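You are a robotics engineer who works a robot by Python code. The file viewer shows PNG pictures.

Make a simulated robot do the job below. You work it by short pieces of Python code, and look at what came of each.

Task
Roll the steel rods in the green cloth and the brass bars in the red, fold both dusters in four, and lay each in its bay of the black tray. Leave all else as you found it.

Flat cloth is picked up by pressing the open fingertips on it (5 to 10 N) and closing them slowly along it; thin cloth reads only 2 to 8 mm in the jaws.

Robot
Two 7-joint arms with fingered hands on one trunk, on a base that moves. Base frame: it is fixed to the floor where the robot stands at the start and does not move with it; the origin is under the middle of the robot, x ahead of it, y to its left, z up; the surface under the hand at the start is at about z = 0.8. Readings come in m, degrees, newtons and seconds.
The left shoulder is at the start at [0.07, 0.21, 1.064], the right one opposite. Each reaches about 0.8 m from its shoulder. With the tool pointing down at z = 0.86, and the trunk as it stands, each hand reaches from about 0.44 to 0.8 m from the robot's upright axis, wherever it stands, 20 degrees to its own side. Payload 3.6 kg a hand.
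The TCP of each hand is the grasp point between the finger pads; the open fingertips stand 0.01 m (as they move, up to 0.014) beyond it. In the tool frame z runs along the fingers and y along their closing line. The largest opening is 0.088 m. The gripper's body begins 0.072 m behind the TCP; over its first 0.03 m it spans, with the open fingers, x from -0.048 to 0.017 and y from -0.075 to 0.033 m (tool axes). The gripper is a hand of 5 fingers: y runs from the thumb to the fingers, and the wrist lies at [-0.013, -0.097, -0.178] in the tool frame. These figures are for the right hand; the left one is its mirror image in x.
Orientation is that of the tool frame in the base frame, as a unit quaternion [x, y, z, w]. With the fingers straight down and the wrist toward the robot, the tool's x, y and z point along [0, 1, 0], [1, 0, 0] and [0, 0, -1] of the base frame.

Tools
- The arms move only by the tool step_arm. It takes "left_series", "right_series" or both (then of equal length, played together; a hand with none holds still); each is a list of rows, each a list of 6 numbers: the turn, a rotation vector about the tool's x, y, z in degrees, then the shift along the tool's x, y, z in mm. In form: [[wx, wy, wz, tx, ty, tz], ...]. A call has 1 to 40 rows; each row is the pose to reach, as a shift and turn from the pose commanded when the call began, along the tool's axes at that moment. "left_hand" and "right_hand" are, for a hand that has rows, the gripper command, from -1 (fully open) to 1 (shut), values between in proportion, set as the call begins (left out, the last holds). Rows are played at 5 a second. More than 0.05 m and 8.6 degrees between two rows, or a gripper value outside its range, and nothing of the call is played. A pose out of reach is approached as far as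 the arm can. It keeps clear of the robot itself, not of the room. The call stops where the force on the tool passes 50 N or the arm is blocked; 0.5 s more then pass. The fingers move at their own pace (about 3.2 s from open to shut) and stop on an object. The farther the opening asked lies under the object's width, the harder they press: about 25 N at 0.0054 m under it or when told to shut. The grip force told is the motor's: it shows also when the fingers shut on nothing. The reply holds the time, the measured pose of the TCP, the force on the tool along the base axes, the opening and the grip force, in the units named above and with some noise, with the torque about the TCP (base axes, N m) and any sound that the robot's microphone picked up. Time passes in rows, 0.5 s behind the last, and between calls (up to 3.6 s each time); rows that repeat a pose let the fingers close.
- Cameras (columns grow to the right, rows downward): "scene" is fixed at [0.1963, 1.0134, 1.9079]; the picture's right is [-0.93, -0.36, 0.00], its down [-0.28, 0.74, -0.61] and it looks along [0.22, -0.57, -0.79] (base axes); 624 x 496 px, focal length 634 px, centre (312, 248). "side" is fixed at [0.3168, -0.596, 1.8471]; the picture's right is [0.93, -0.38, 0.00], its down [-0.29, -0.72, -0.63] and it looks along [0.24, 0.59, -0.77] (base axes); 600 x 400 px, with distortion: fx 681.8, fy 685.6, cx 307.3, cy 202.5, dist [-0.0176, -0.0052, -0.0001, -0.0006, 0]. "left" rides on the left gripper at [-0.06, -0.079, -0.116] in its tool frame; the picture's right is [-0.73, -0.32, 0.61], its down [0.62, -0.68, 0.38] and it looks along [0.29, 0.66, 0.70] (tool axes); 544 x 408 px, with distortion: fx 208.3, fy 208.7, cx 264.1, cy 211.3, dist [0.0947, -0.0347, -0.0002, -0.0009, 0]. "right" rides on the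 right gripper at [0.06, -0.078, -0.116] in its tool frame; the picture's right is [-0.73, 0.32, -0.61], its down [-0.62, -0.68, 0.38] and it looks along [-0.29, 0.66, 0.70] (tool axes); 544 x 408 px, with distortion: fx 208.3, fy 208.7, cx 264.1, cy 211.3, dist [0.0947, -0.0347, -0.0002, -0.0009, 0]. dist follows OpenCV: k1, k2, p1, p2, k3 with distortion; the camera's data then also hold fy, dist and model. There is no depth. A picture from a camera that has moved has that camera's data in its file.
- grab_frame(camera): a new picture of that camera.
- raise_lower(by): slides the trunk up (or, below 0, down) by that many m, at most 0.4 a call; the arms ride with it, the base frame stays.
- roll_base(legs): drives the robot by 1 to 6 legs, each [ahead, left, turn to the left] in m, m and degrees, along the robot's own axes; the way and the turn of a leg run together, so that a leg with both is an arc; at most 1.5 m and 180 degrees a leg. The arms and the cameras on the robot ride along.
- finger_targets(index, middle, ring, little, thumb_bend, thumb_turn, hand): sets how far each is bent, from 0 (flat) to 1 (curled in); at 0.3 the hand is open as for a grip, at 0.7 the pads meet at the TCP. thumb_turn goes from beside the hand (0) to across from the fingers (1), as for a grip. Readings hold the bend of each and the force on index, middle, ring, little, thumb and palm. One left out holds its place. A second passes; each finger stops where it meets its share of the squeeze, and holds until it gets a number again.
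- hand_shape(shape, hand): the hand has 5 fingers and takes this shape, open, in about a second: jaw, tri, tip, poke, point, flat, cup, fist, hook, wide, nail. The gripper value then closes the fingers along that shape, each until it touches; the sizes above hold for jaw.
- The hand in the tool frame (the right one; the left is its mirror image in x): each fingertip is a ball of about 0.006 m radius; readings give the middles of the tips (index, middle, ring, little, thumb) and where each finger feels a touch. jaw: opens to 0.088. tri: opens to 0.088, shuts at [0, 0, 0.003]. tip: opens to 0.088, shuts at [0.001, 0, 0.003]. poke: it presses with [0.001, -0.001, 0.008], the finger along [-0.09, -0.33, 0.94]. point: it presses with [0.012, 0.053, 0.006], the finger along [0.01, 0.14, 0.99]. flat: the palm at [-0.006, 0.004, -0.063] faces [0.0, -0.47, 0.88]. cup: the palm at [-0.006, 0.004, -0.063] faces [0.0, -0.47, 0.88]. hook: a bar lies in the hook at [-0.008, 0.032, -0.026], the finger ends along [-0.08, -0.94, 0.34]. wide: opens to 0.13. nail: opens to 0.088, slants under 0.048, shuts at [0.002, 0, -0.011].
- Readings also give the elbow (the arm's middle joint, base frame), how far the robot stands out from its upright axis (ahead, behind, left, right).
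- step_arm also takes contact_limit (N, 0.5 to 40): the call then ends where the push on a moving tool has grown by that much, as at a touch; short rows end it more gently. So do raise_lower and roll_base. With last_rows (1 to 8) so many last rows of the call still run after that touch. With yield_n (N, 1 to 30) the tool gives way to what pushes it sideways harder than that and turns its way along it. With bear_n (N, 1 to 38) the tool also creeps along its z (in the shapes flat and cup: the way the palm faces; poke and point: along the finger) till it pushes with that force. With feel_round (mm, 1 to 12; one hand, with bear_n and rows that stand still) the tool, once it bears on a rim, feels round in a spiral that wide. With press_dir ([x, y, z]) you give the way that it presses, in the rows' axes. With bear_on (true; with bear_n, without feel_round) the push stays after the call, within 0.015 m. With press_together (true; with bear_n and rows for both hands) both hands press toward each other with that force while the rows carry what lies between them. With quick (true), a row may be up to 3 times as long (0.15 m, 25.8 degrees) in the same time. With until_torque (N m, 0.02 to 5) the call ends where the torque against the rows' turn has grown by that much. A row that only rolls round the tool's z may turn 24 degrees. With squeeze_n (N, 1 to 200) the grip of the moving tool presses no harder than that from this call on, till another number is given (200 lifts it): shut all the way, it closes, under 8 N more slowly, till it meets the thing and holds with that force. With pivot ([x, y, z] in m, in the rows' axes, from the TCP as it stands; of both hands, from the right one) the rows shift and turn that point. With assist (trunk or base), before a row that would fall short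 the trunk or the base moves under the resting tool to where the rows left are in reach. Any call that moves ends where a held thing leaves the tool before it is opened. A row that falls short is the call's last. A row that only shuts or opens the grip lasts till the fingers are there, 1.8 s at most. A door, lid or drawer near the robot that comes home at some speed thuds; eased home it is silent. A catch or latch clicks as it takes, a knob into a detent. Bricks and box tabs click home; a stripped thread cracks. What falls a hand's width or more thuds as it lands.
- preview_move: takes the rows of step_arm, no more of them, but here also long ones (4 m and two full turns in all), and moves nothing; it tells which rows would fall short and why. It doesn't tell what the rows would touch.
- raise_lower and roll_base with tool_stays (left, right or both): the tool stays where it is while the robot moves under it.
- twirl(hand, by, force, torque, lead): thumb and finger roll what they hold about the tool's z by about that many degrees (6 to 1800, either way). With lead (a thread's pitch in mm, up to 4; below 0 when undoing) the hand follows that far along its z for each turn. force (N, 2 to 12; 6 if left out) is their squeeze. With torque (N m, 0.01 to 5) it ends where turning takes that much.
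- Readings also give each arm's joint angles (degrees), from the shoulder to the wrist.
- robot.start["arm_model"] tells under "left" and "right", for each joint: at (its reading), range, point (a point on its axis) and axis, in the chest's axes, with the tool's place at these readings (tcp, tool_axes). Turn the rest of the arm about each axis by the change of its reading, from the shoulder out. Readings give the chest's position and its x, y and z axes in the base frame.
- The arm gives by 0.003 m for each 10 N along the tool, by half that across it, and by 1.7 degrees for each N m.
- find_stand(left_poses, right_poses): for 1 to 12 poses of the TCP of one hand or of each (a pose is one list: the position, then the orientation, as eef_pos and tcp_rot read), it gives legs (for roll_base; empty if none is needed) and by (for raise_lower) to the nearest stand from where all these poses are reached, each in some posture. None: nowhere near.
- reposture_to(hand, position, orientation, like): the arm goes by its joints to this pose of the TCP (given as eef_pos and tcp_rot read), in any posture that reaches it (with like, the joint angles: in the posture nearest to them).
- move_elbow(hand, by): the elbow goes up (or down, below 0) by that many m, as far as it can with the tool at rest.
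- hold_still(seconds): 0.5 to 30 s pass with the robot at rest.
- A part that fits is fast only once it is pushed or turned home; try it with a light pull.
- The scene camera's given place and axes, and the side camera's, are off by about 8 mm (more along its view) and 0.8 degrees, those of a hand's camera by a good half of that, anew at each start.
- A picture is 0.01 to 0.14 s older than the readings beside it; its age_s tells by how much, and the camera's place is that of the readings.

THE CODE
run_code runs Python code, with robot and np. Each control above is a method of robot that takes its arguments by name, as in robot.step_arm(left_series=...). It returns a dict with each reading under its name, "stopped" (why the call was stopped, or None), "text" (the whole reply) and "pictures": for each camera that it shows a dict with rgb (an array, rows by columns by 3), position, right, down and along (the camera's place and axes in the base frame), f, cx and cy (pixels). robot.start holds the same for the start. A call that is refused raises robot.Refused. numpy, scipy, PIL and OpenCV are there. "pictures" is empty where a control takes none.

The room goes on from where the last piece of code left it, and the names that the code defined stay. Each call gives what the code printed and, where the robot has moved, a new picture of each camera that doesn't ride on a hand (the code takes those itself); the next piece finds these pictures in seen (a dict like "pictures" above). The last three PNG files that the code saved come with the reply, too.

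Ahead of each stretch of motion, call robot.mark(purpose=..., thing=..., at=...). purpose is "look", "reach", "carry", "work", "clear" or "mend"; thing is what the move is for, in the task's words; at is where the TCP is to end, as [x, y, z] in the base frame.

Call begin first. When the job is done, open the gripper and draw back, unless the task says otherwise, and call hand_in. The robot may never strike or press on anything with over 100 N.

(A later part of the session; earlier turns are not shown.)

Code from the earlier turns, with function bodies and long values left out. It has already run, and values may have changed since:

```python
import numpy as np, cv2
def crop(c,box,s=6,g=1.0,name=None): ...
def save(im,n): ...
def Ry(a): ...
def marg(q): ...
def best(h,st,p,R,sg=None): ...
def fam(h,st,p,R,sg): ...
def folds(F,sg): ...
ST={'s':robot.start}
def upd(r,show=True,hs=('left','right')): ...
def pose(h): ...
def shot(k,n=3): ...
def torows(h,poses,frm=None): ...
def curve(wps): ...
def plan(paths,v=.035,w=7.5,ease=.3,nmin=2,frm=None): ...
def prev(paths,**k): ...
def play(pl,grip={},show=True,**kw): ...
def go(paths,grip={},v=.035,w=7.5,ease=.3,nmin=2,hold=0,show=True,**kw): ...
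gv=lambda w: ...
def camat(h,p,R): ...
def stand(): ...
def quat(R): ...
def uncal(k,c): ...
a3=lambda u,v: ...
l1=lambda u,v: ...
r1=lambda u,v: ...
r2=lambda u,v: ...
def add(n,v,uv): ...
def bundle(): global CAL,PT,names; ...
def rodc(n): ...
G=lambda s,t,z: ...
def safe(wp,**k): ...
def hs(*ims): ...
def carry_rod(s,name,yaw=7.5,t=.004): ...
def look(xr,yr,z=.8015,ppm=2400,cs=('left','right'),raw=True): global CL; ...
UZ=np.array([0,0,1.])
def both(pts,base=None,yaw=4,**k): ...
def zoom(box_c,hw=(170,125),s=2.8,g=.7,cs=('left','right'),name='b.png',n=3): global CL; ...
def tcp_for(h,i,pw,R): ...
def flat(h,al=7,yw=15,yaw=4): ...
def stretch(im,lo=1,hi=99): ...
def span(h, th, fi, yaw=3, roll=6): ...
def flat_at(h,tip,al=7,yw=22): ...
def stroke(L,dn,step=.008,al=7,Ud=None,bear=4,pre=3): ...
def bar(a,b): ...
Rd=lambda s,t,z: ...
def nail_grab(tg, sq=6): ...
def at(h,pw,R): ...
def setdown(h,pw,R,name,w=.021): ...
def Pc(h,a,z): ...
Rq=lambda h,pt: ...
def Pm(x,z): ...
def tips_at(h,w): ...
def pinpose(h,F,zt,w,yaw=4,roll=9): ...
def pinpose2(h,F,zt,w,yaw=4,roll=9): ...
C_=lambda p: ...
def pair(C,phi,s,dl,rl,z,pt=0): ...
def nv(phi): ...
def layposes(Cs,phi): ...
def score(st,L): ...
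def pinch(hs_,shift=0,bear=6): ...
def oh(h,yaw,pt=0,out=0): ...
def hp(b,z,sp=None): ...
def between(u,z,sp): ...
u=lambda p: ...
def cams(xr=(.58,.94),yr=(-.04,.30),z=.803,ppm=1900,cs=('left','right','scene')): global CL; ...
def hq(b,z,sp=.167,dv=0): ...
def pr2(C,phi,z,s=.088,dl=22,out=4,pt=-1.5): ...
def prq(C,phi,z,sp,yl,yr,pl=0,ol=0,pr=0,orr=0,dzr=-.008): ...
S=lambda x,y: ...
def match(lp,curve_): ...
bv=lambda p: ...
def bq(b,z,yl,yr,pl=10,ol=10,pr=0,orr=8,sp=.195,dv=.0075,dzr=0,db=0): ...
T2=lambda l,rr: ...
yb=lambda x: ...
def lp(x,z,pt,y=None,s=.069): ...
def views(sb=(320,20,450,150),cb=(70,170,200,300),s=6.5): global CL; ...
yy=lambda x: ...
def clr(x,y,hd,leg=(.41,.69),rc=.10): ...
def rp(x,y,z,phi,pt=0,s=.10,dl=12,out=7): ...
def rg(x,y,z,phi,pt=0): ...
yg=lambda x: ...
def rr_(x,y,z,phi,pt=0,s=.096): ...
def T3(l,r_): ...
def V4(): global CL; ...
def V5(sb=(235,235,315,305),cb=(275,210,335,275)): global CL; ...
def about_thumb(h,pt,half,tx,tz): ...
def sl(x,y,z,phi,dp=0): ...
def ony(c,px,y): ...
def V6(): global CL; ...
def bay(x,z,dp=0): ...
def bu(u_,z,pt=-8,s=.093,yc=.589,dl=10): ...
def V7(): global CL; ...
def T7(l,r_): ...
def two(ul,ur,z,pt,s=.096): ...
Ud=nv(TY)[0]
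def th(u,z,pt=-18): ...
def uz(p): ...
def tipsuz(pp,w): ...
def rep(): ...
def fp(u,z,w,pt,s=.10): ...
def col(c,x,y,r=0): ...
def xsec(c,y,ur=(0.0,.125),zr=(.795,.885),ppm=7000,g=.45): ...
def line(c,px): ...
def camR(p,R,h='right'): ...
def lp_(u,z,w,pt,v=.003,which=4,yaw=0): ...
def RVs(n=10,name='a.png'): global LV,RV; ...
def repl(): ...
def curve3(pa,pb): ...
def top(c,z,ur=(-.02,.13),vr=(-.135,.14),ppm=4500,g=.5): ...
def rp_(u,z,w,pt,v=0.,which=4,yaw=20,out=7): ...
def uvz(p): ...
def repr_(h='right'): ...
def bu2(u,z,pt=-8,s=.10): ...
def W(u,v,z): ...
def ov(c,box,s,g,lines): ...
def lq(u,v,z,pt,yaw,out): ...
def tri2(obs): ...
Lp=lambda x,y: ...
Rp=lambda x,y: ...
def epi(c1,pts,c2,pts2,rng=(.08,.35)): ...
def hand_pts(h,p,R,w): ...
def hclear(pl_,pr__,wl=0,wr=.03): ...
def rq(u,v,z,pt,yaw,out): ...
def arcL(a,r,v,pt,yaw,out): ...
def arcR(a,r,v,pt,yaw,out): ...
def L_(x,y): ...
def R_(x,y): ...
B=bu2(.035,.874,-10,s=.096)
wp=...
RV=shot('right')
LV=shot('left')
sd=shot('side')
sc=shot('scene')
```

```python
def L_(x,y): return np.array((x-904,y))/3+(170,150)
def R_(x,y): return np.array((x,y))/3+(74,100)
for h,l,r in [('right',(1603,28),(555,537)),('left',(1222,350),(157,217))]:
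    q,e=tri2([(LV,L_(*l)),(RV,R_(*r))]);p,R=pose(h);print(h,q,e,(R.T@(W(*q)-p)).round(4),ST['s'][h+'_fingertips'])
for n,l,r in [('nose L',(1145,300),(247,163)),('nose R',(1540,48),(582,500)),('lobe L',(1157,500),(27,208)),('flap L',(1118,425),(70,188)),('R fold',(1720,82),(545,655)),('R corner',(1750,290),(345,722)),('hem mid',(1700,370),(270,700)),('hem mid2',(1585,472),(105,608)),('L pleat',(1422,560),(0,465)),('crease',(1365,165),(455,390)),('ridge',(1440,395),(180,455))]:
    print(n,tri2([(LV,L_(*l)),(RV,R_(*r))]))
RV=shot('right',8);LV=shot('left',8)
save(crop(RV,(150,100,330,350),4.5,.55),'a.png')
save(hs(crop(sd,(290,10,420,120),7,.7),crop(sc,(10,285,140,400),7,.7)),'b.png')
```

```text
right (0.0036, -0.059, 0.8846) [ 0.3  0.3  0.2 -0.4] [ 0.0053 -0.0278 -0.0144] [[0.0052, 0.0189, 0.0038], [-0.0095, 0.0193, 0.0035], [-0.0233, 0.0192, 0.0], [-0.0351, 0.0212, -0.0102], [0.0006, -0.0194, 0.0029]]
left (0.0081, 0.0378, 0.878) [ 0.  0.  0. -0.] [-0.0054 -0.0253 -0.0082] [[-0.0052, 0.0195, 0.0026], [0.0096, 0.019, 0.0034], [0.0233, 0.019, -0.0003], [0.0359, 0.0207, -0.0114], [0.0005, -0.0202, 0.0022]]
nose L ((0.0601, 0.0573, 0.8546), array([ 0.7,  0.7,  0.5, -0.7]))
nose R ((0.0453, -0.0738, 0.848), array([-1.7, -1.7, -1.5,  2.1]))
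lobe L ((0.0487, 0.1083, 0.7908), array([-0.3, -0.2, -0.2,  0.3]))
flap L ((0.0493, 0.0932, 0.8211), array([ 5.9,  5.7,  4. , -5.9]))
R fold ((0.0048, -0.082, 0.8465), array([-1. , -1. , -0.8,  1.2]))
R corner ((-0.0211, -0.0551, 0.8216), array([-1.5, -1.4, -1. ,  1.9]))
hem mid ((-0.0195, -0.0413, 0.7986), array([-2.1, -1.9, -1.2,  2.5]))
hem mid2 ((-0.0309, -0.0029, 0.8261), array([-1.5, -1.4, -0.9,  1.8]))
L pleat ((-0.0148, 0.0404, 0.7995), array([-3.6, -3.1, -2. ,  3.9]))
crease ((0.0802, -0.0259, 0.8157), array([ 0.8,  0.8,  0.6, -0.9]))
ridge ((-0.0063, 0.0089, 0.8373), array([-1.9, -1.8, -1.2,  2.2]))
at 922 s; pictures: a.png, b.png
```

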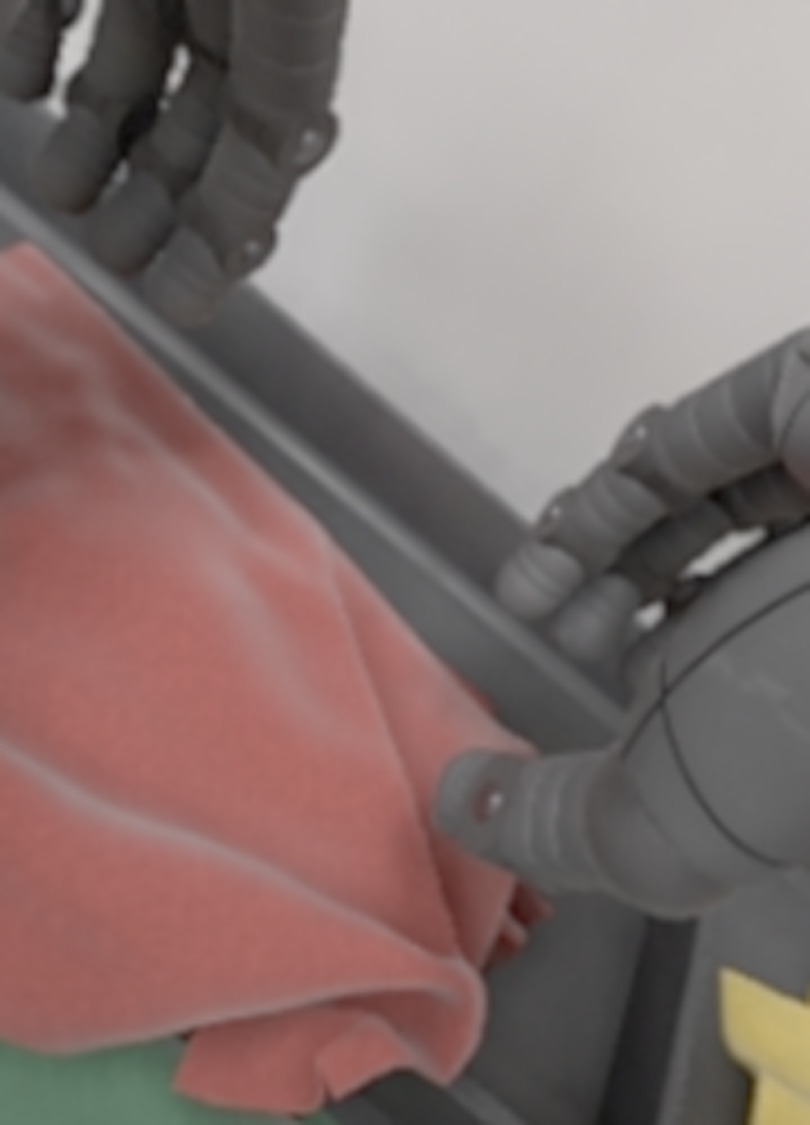

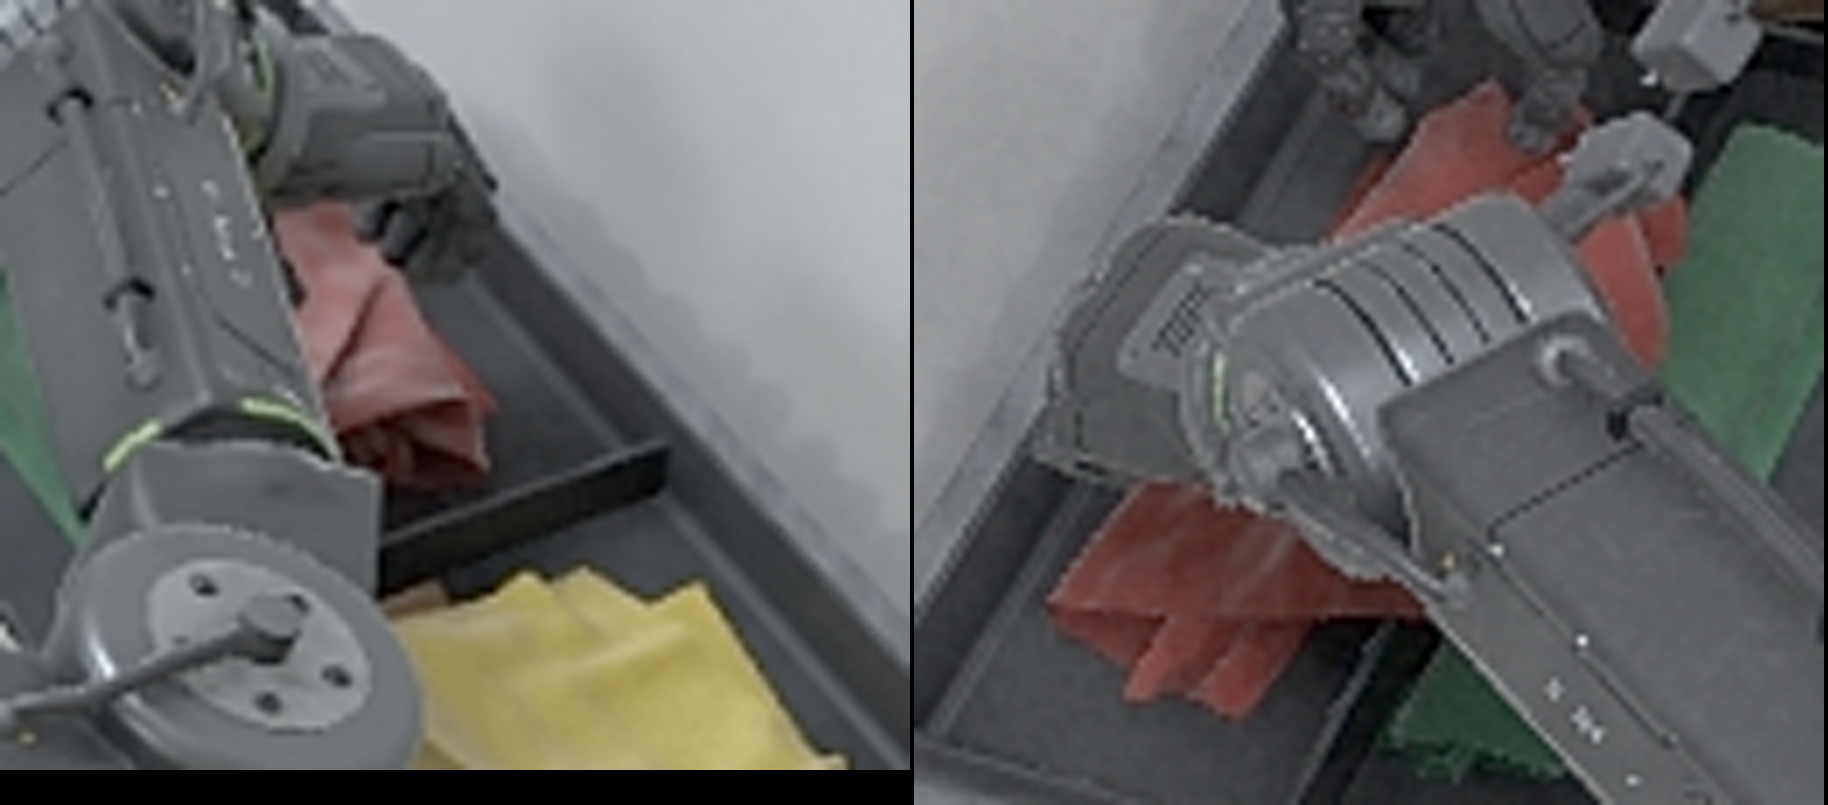

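```python
def FL(u,z,w,pt,v=.047): return lp_(u,z,w,pt,v=v,which=1,yaw=-4.7)
def FR(u,z,w,pt,v=-.068): return rp_(u,z,w,pt,v=v,which=1,yaw=15.3,out=7)
w_=.029
wp={'left':[FL(.069,.848,w_,-7),FL(.071,.832,w_,-5),FL(.071,.8255,w_,-5)],'right':[FR(.056,.848,w_,-4),FR(.056,.832,w_,-1),FR(.056,.8255,w_,-1)]}
print(tipsuz({h:wp[h][-1] for h in wp},w_),[hclear(a,b,w_,w_) for a,b in zip(wp['left'],wp['right'])])
nxt={'left':wp['left']+[FL(.076,.8245,w_,-17)],'right':wp['right']+[FR(.075,.8245,w_,-17)]}
if safe(nxt,v=.02):
    go({h:wp[h][:2] for h in wp},{'left':gv(w_),'right':gv(w_)},v=.015,show=False)
    go({h:wp[h][2:] for h in wp},v=.003,contact_limit=4,hold=2)
    repr_('left');repr_('right')
    RV=shot('right');LV=shot('left')
    save(hs(crop(RV,(74,100,374,408),3,.55),crop(LV,(170,150,470,408),3,.7)),'a.png')
    save(np.vstack([top(RV,.820,ur=(-.04,.115)),top(LV,.820,ur=(-.04,.115),g=.6)]),'b.png')
```

```text
{'left': [(0.0686, 0.6285, 0.8272), (0.071, 0.6424, 0.8255), (0.0732, 0.6566, 0.8268), (0.0758, 0.6707, 0.8352), (0.0291, 0.6364, 0.8231)], 'right': [(0.0536, 0.5399, 0.8272), (0.056, 0.5265, 0.8255), (0.0584, 0.5127, 0.8268), (0.0617, 0.4993, 0.8351), (0.0141, 0.5243, 0.8259)]} [(np.float64(0.001), np.float64(0.906)), (np.float64(0.001), np.float64(0.893)), (np.float64(0.001), np.float64(0.887))]
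t 924.8 stopped: None
  left [0.8598 0.6356 0.8281] ypr [-3.8 -4.9 -6.9] F [-0.2, 0.1, 0.6] w 0.0291 g 0.1 [0.1, 0.0, 0.0, 0.0, 0.0, 0.0] q [75.6, 27.0, -86.8, 61.6, 74.5, -38.7, 18.4]
  right [0.8559 0.5289 0.8296] ypr [15.3 -1.2  7. ] F [0.0, 0.0, 0.4] w 0.0286 g 0.2 [0.0, 0.0, 0.0, 0.1, 0.0, 0.0] q [69.7, 10.8, -77.4, 67.1, 37.4, -64.9, 66.1]
left [-0.03, -0.04, 0.41] None [(0.0691, 0.0332, 0.828), (0.0689, 0.0484, 0.8252), (0.073, 0.0614, 0.826), (0.0772, 0.0758, 0.8368), (0.0281, 0.0455, 0.8236)]
right [0.05, 0.17, 0.54] None [(0.0539, -0.0551, 0.8265), (0.0556, -0.0691, 0.8254), (0.0596, -0.0822, 0.8276), (0.0635, -0.0959, 0.8356), (0.0147, -0.0676, 0.8274)]
at 925 s; pictures: scene, side, a.png, b.png
```

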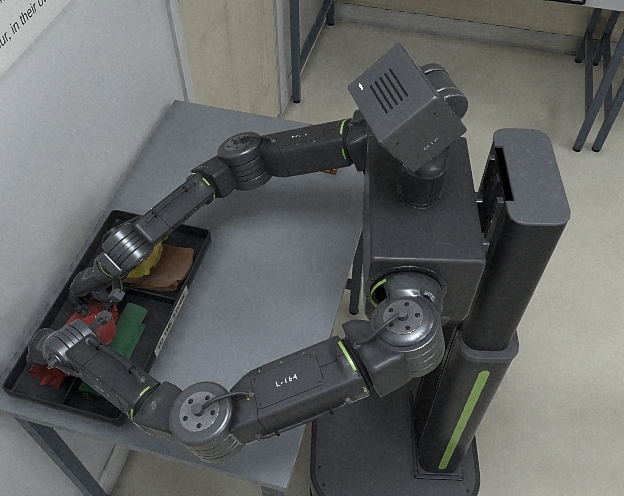

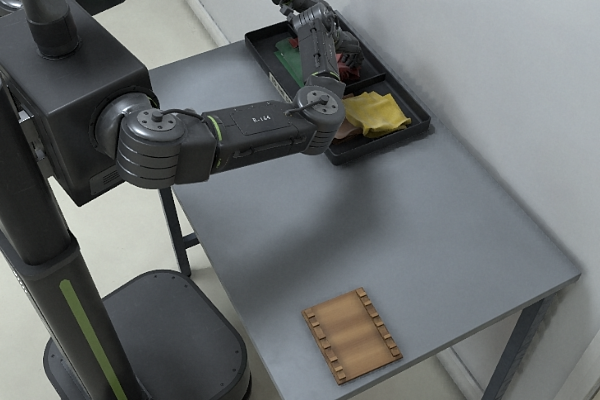

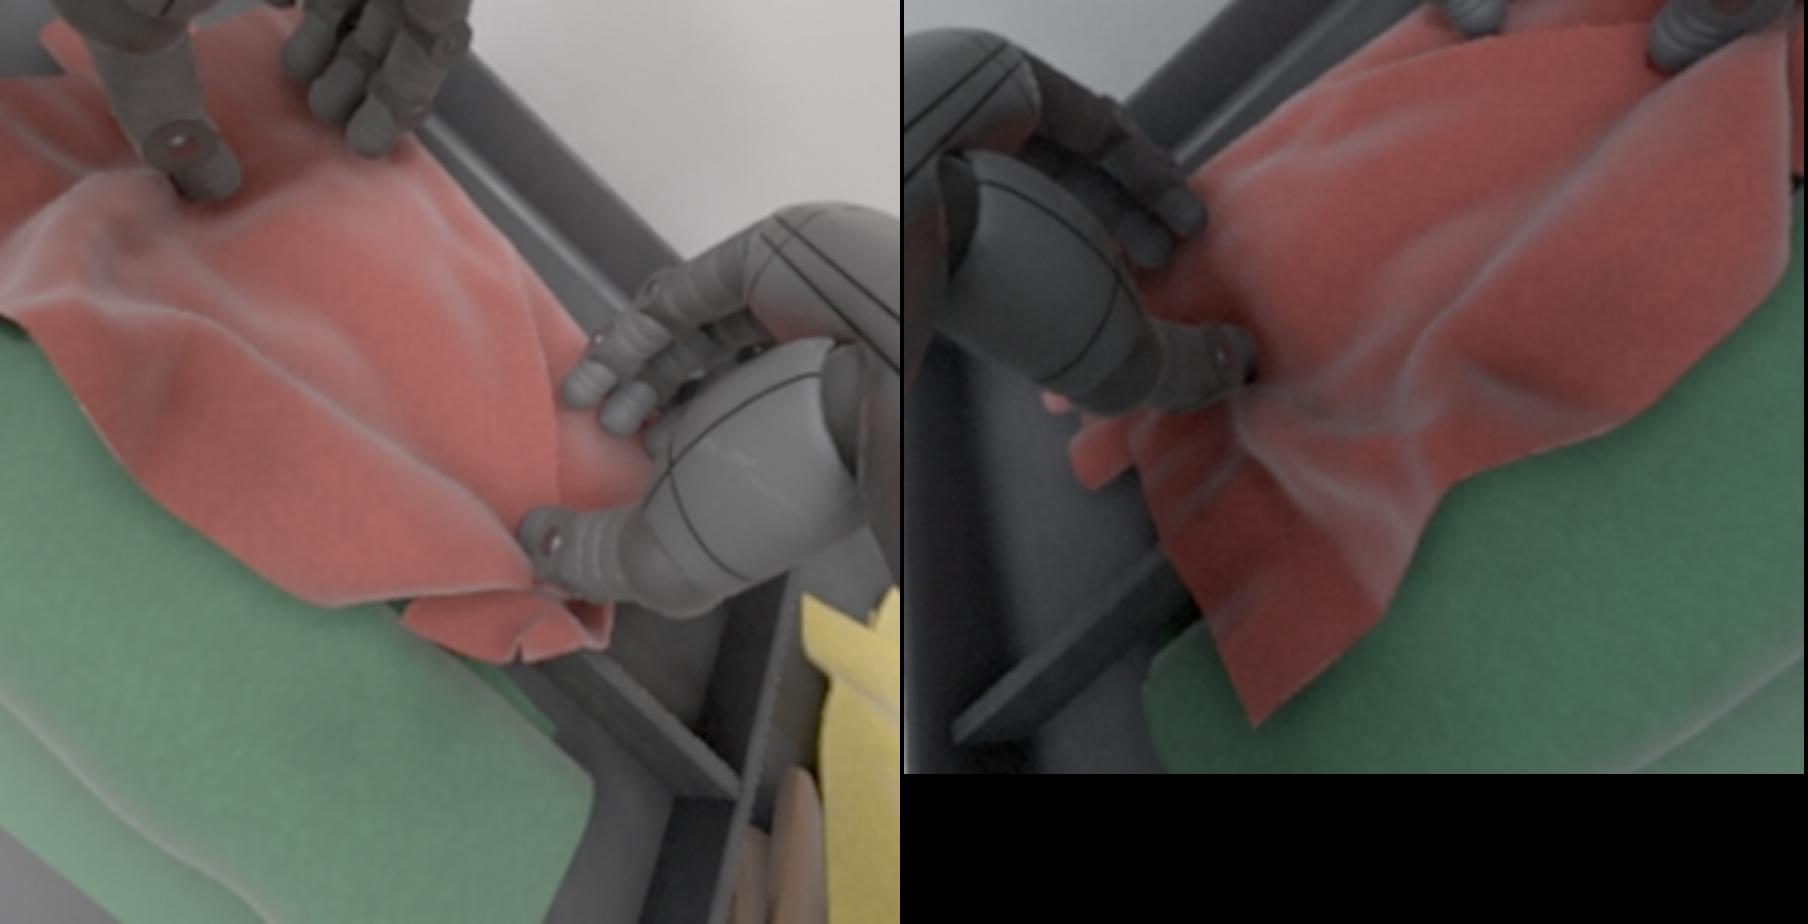

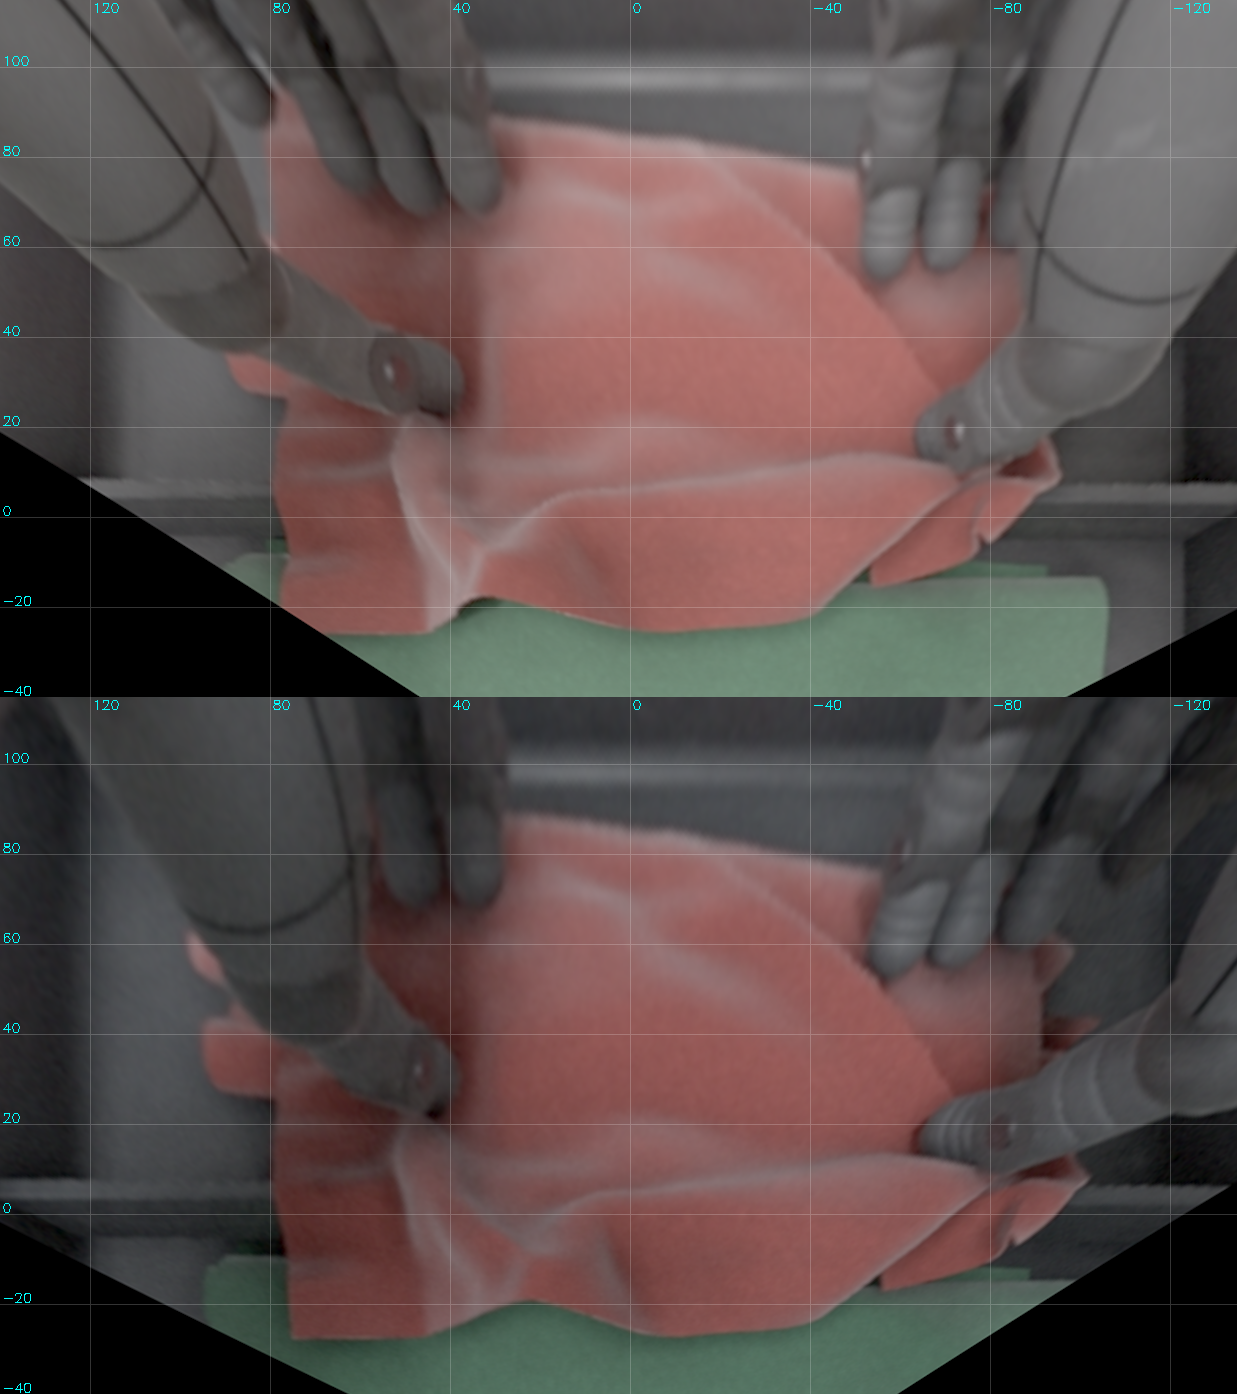

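```python
wl,wr=.029,.025
wp={'left':[FL(.076,.8250,wl,-15)],'right':[FR(.075,.8250,wr,-16)]}
pl=plan(wp,v=.004,w=3)
for h in pl: pl[h]=[pose(h)]*2+pl[h]+[pl[h][-1]]*2
print(len(pl['left']))
robot.mark(purpose='work',thing='red cloth',at=list(wp['right'][0][0]))
play(pl,{'right':gv(wr)},bear_n=4)
repr_('left');repr_('right')
RV=shot('right');LV=shot('left')
save(hs(crop(RV,(74,100,374,408),3,.55),crop(LV,(170,150,470,408),3,.7)),'a.png')
save(np.vstack([top(RV,.820,ur=(-.04,.115)),top(LV,.820,ur=(-.04,.115),g=.6)]),'b.png')
```

```text
11
t 928.5 stopped: None
  left [0.8659 0.6341 0.8202] ypr [ -3.2 -14.9  -7.4] F [-0.1, -0.1, 3.1] w 0.0297 g 0.0 [0.0, 0.0, 0.0, 0.0, 0.0, 0.0] q [71.3, 29.9, -85.7, 66.2, 62.4, -27.5, 27.2]
  right [0.8741 0.532  0.8257] ypr [ 13.2 -15.7   7.2] F [-1.4, -0.7, 2.0] w 0.0157 g 1.0 [0.0, 0.0, 0.0, 0.0, 0.0, 0.0] q [66.2, 12.1, -80.1, 70.9, 17.5, -60.3, 78.8]
left [0.02, 0.21, 1.97] None [(0.0748, 0.0314, 0.8239), (0.0751, 0.0465, 0.8205), (0.0777, 0.0592, 0.8223), (0.0811, 0.0743, 0.8324), (0.035, 0.043, 0.8121)]
right [-1.61, -1.0, 2.79] None [(0.0637, -0.055, 0.8262), (0.0678, -0.0689, 0.8248), (0.0651, -0.0835, 0.8257), (0.0652, -0.0983, 0.8338), (0.0402, -0.0637, 0.82)]
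at 929 s; pictures: scene, side, a.png, b.png
```

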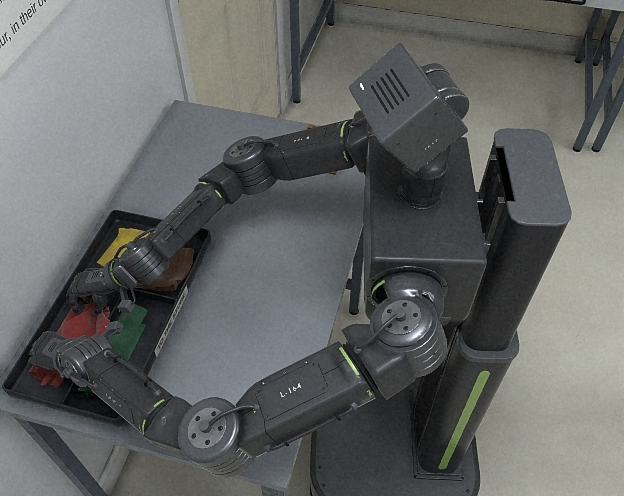

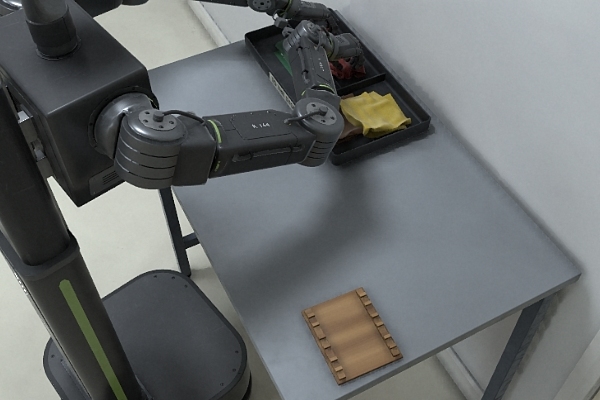

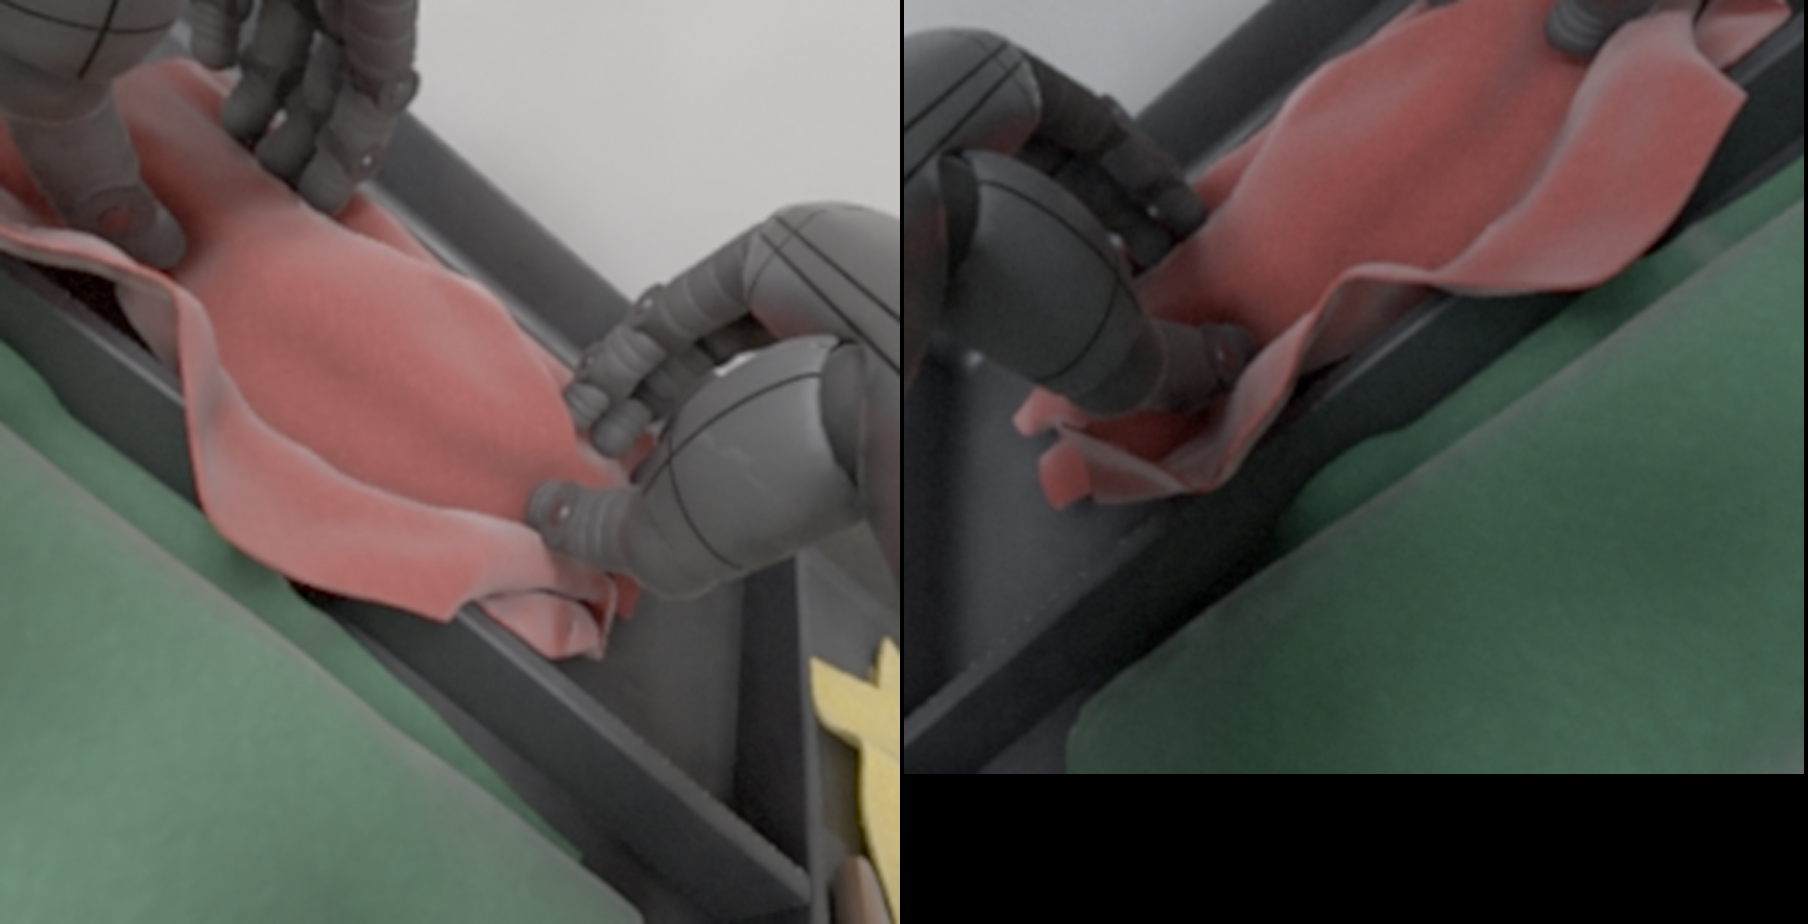

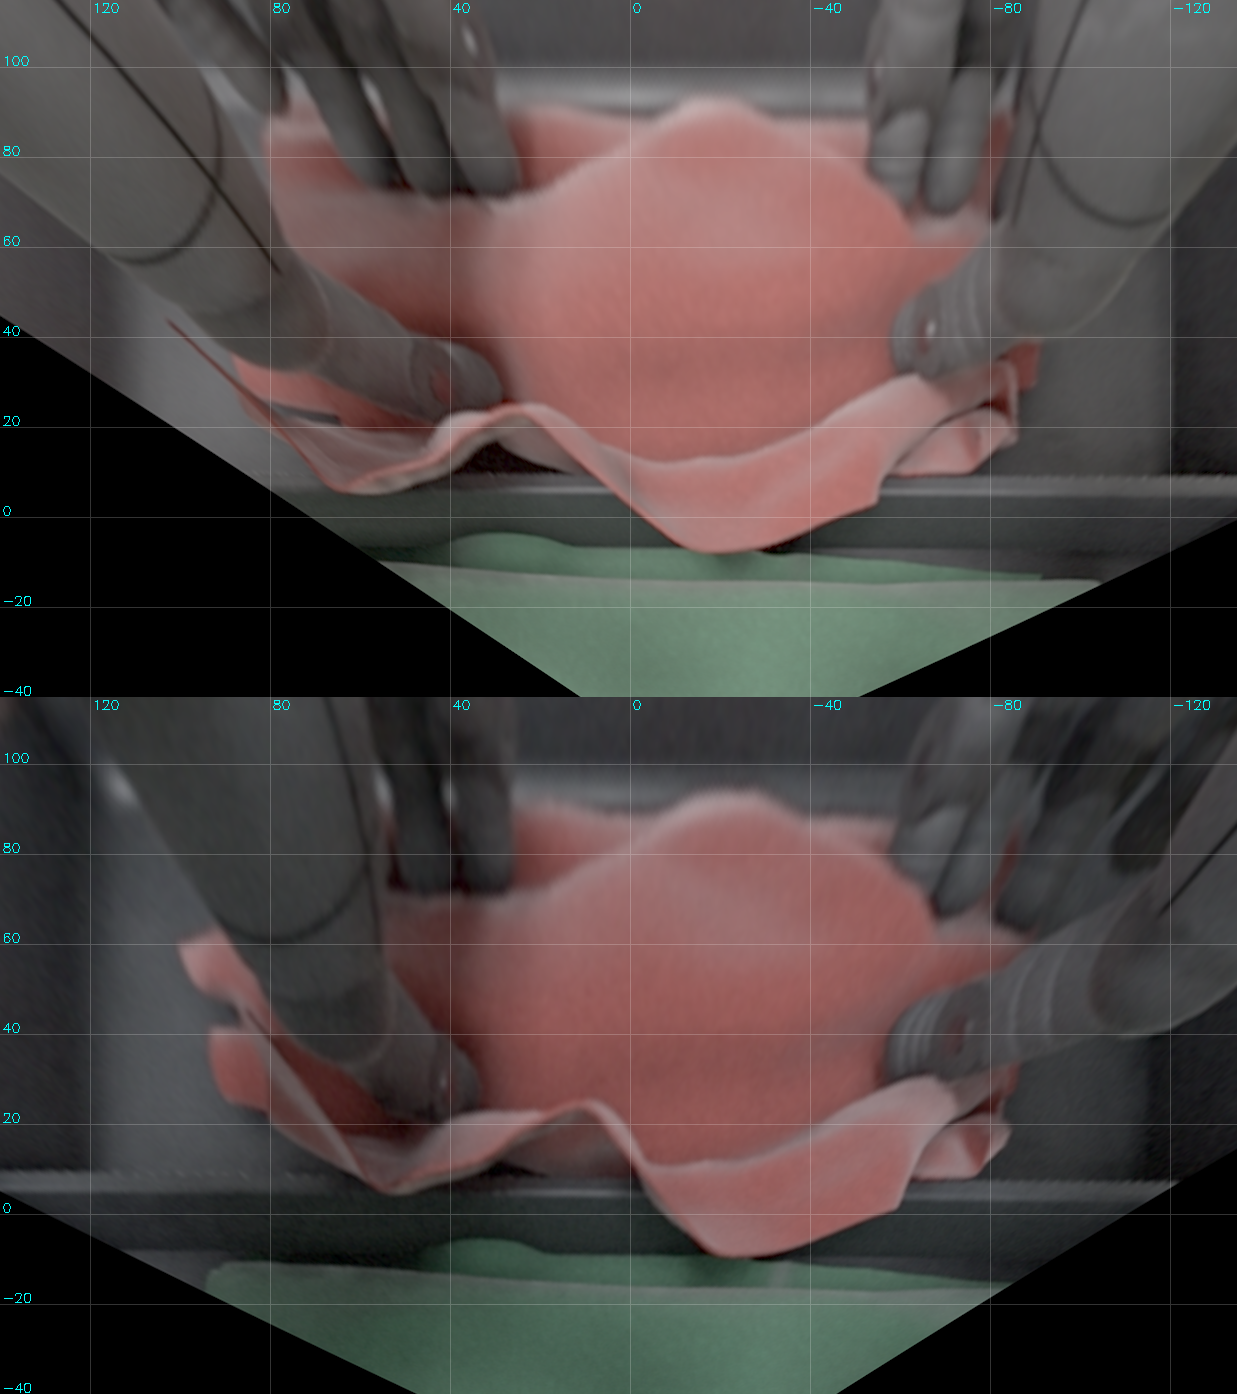

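```python
tgt=rp_(.036,.8130,.026,-18.5,v=-.0645,which=4,yaw=15.3,out=7)
print(tipsuz({'right':tgt},.026),hclear(pose('left'),tgt,.029,.026))
go({'right':[tgt]},{'right':gv(.026)},v=.002,w=1.5,contact_limit=5,hold=2)
repr_('left');repr_('right')
RV=shot('right');LV=shot('left')
save(hs(crop(RV,(74,100,374,408),3,.55),crop(LV,(170,100,500,408),3,.7)),'a.png')
save(np.vstack([top(RV,.820,ur=(-.04,.115)),top(LV,.820,ur=(-.04,.115),g=.6)]),'b.png')
```

```text
{'right': [(0.0709, 0.541, 0.8256), (0.0733, 0.5276, 0.8239), (0.0748, 0.5136, 0.825), (0.0751, 0.4994, 0.8331), (0.036, 0.5281, 0.813)]} (np.float64(0.002), np.float64(0.864))
t 930.0 stopped: None
  right [0.8742 0.5312 0.8217] ypr [ 13.1 -18.4   7.5] F [-0.3, -0.3, 1.7] w 0.0266 g 0.0 [0.1, 0.0, 0.0, 0.1, 0.0, 0.0] q [65.0, 12.6, -80.6, 72.0, 13.1, -59.7, 81.6]
left [-0.09, 0.23, 3.35] None [(0.0749, 0.0311, 0.824), (0.0766, 0.0461, 0.8207), (0.0782, 0.0598, 0.8228), (0.0812, 0.0741, 0.8325), (0.0351, 0.0428, 0.8122)]
right [-0.9, -0.3, 1.75] None [(0.0717, -0.0553, 0.8251), (0.0745, -0.0691, 0.8238), (0.0763, -0.083, 0.8245), (0.0766, -0.097, 0.8334), (0.0343, -0.0649, 0.8121)]
at 930 s; pictures: scene, side, a.png, b.png
```

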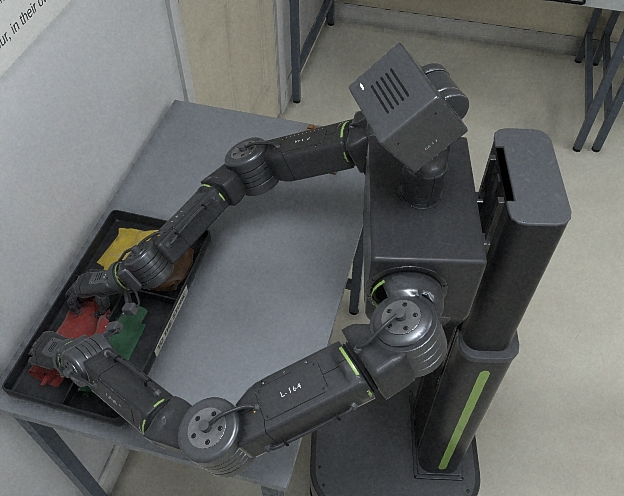

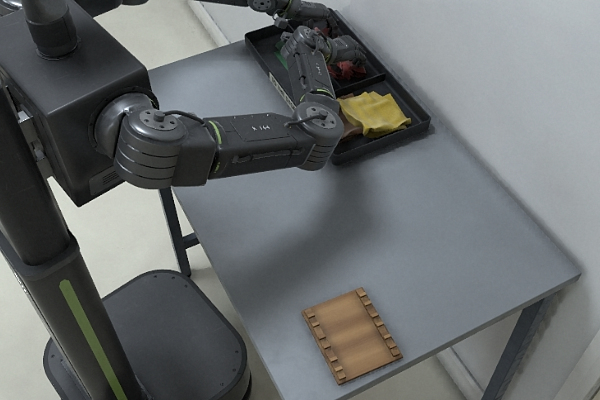

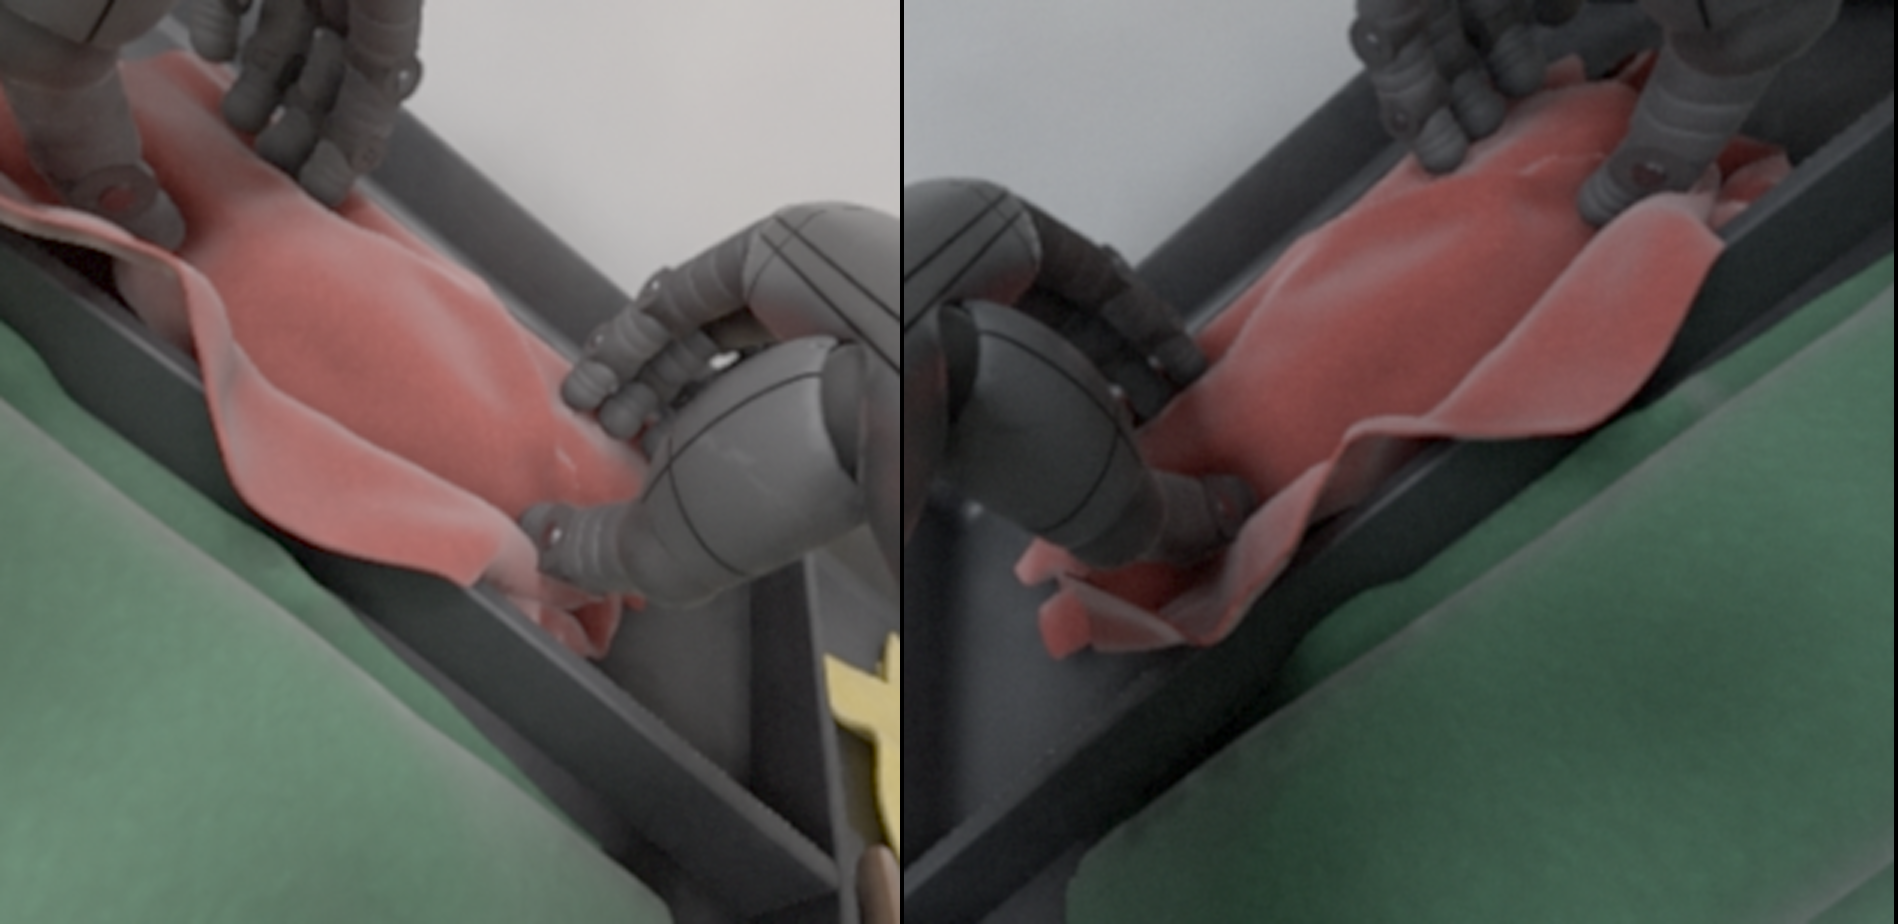

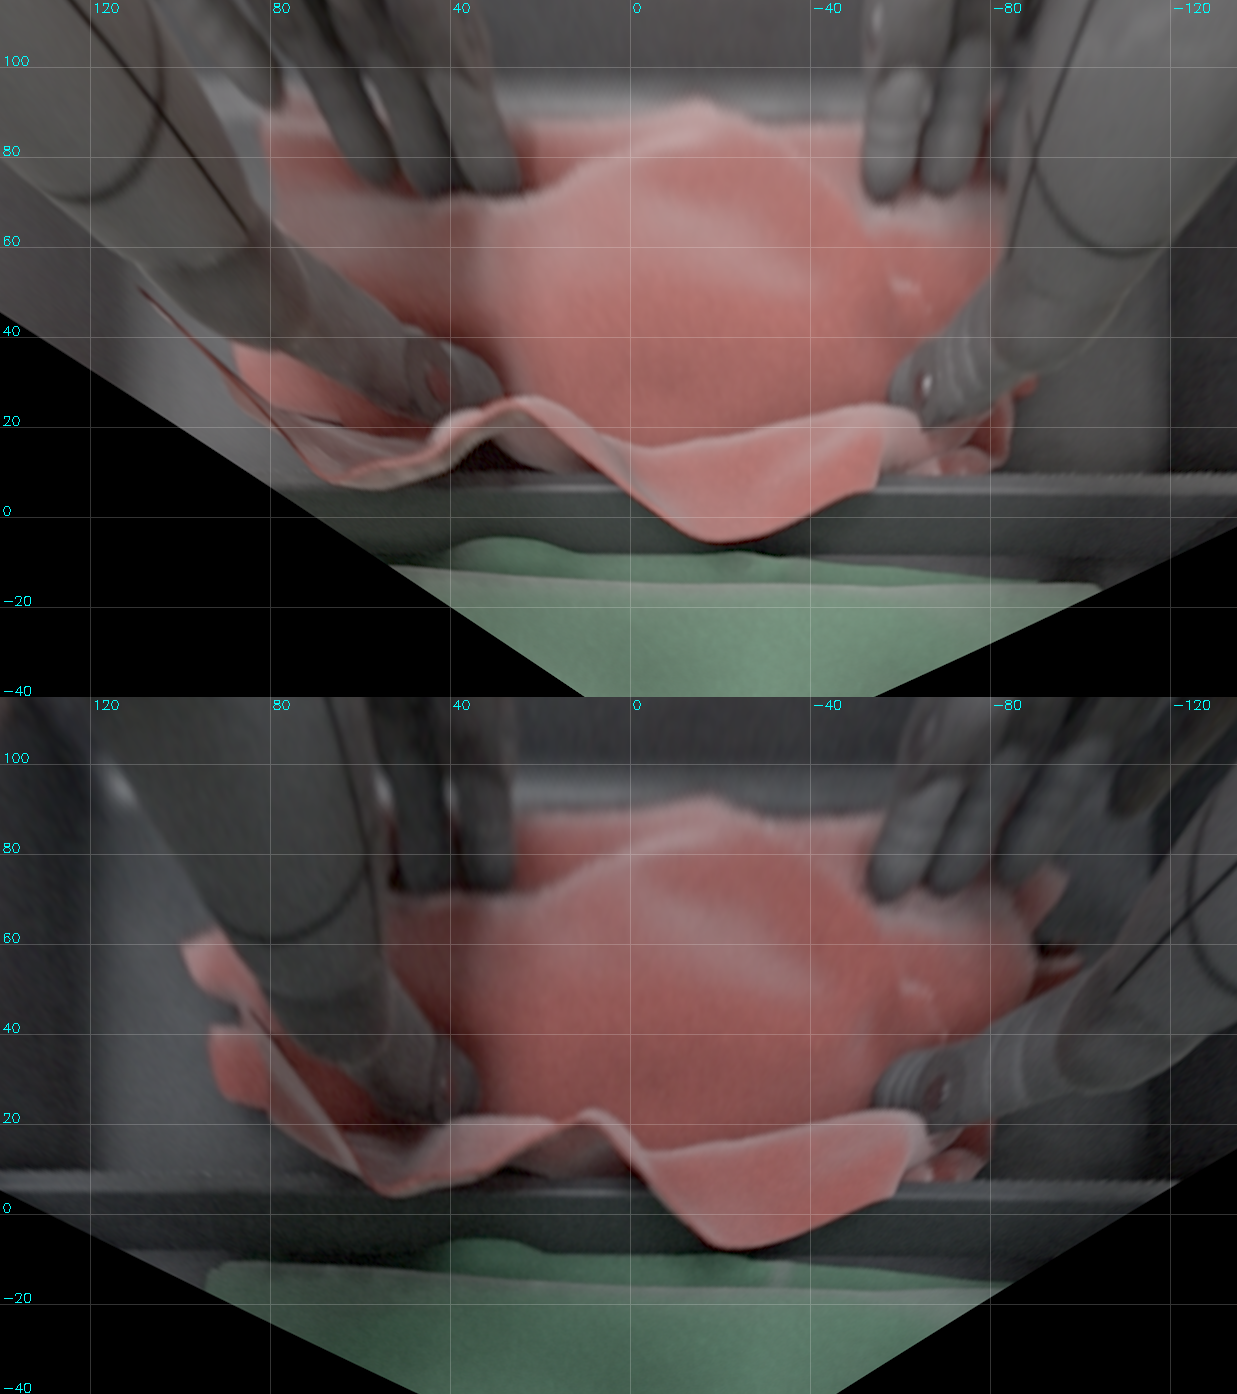

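```python
pl={}
for h,dz in (('left',.008),('right',.0068)):
    p0,R_0=pose(h)
    pl[h]=[(p0+(dz*UZ+.0015*Ud)*f_,R_0) for f_ in (.1,.35,.65,.9,1,1,1,1,1,1)]
play(pl,{'left':1,'right':1},squeeze_n=20)
repr_('left');repr_('right')
RV=shot('right');LV=shot('left')
save(hs(crop(RV,(74,100,374,408),3,.55),crop(LV,(170,100,500,408),3,.7)),'a.png')
save(np.vstack([top(RV,.825,ur=(-.04,.115)),top(LV,.825,ur=(-.04,.115),g=.6)]),'b.png')
```

```text
t 934.0 stopped: None
  left [0.8676 0.6344 0.8278] ypr [ -3.3 -14.8  -7.3] F [-1.1, 0.5, 2.5] w 0.005 g 19.4 [0.1, 0.1, 0.0, 0.1, 0.0, 0.1] q [72.0, 30.0, -85.4, 66.4, 63.3, -28.3, 26.6]
  right [0.8759 0.5313 0.8278] ypr [ 13.  -18.4   7.5] F [-0.5, -1.2, 1.0] w 0.0011 g 20.2 [0.1, 0.1, 0.0, 0.1, 0.0, 0.1] q [65.5, 12.7, -80.2, 72.2, 13.7, -60.1, 81.0]
left [-0.96, 0.38, 2.38] None [(0.0622, 0.0326, 0.8269), (0.0641, 0.0473, 0.826), (0.0655, 0.0613, 0.8279), (0.0654, 0.0772, 0.8344), (0.0521, 0.0395, 0.8254)]
right [-0.94, -1.04, 1.01] None [(0.0626, -0.0545, 0.8265), (0.0682, -0.0695, 0.8287), (0.0626, -0.0851, 0.825), (0.0635, -0.0992, 0.8344), (0.0546, -0.0633, 0.8265)]
at 934 s; pictures: scene, side, a.png, b.png
```

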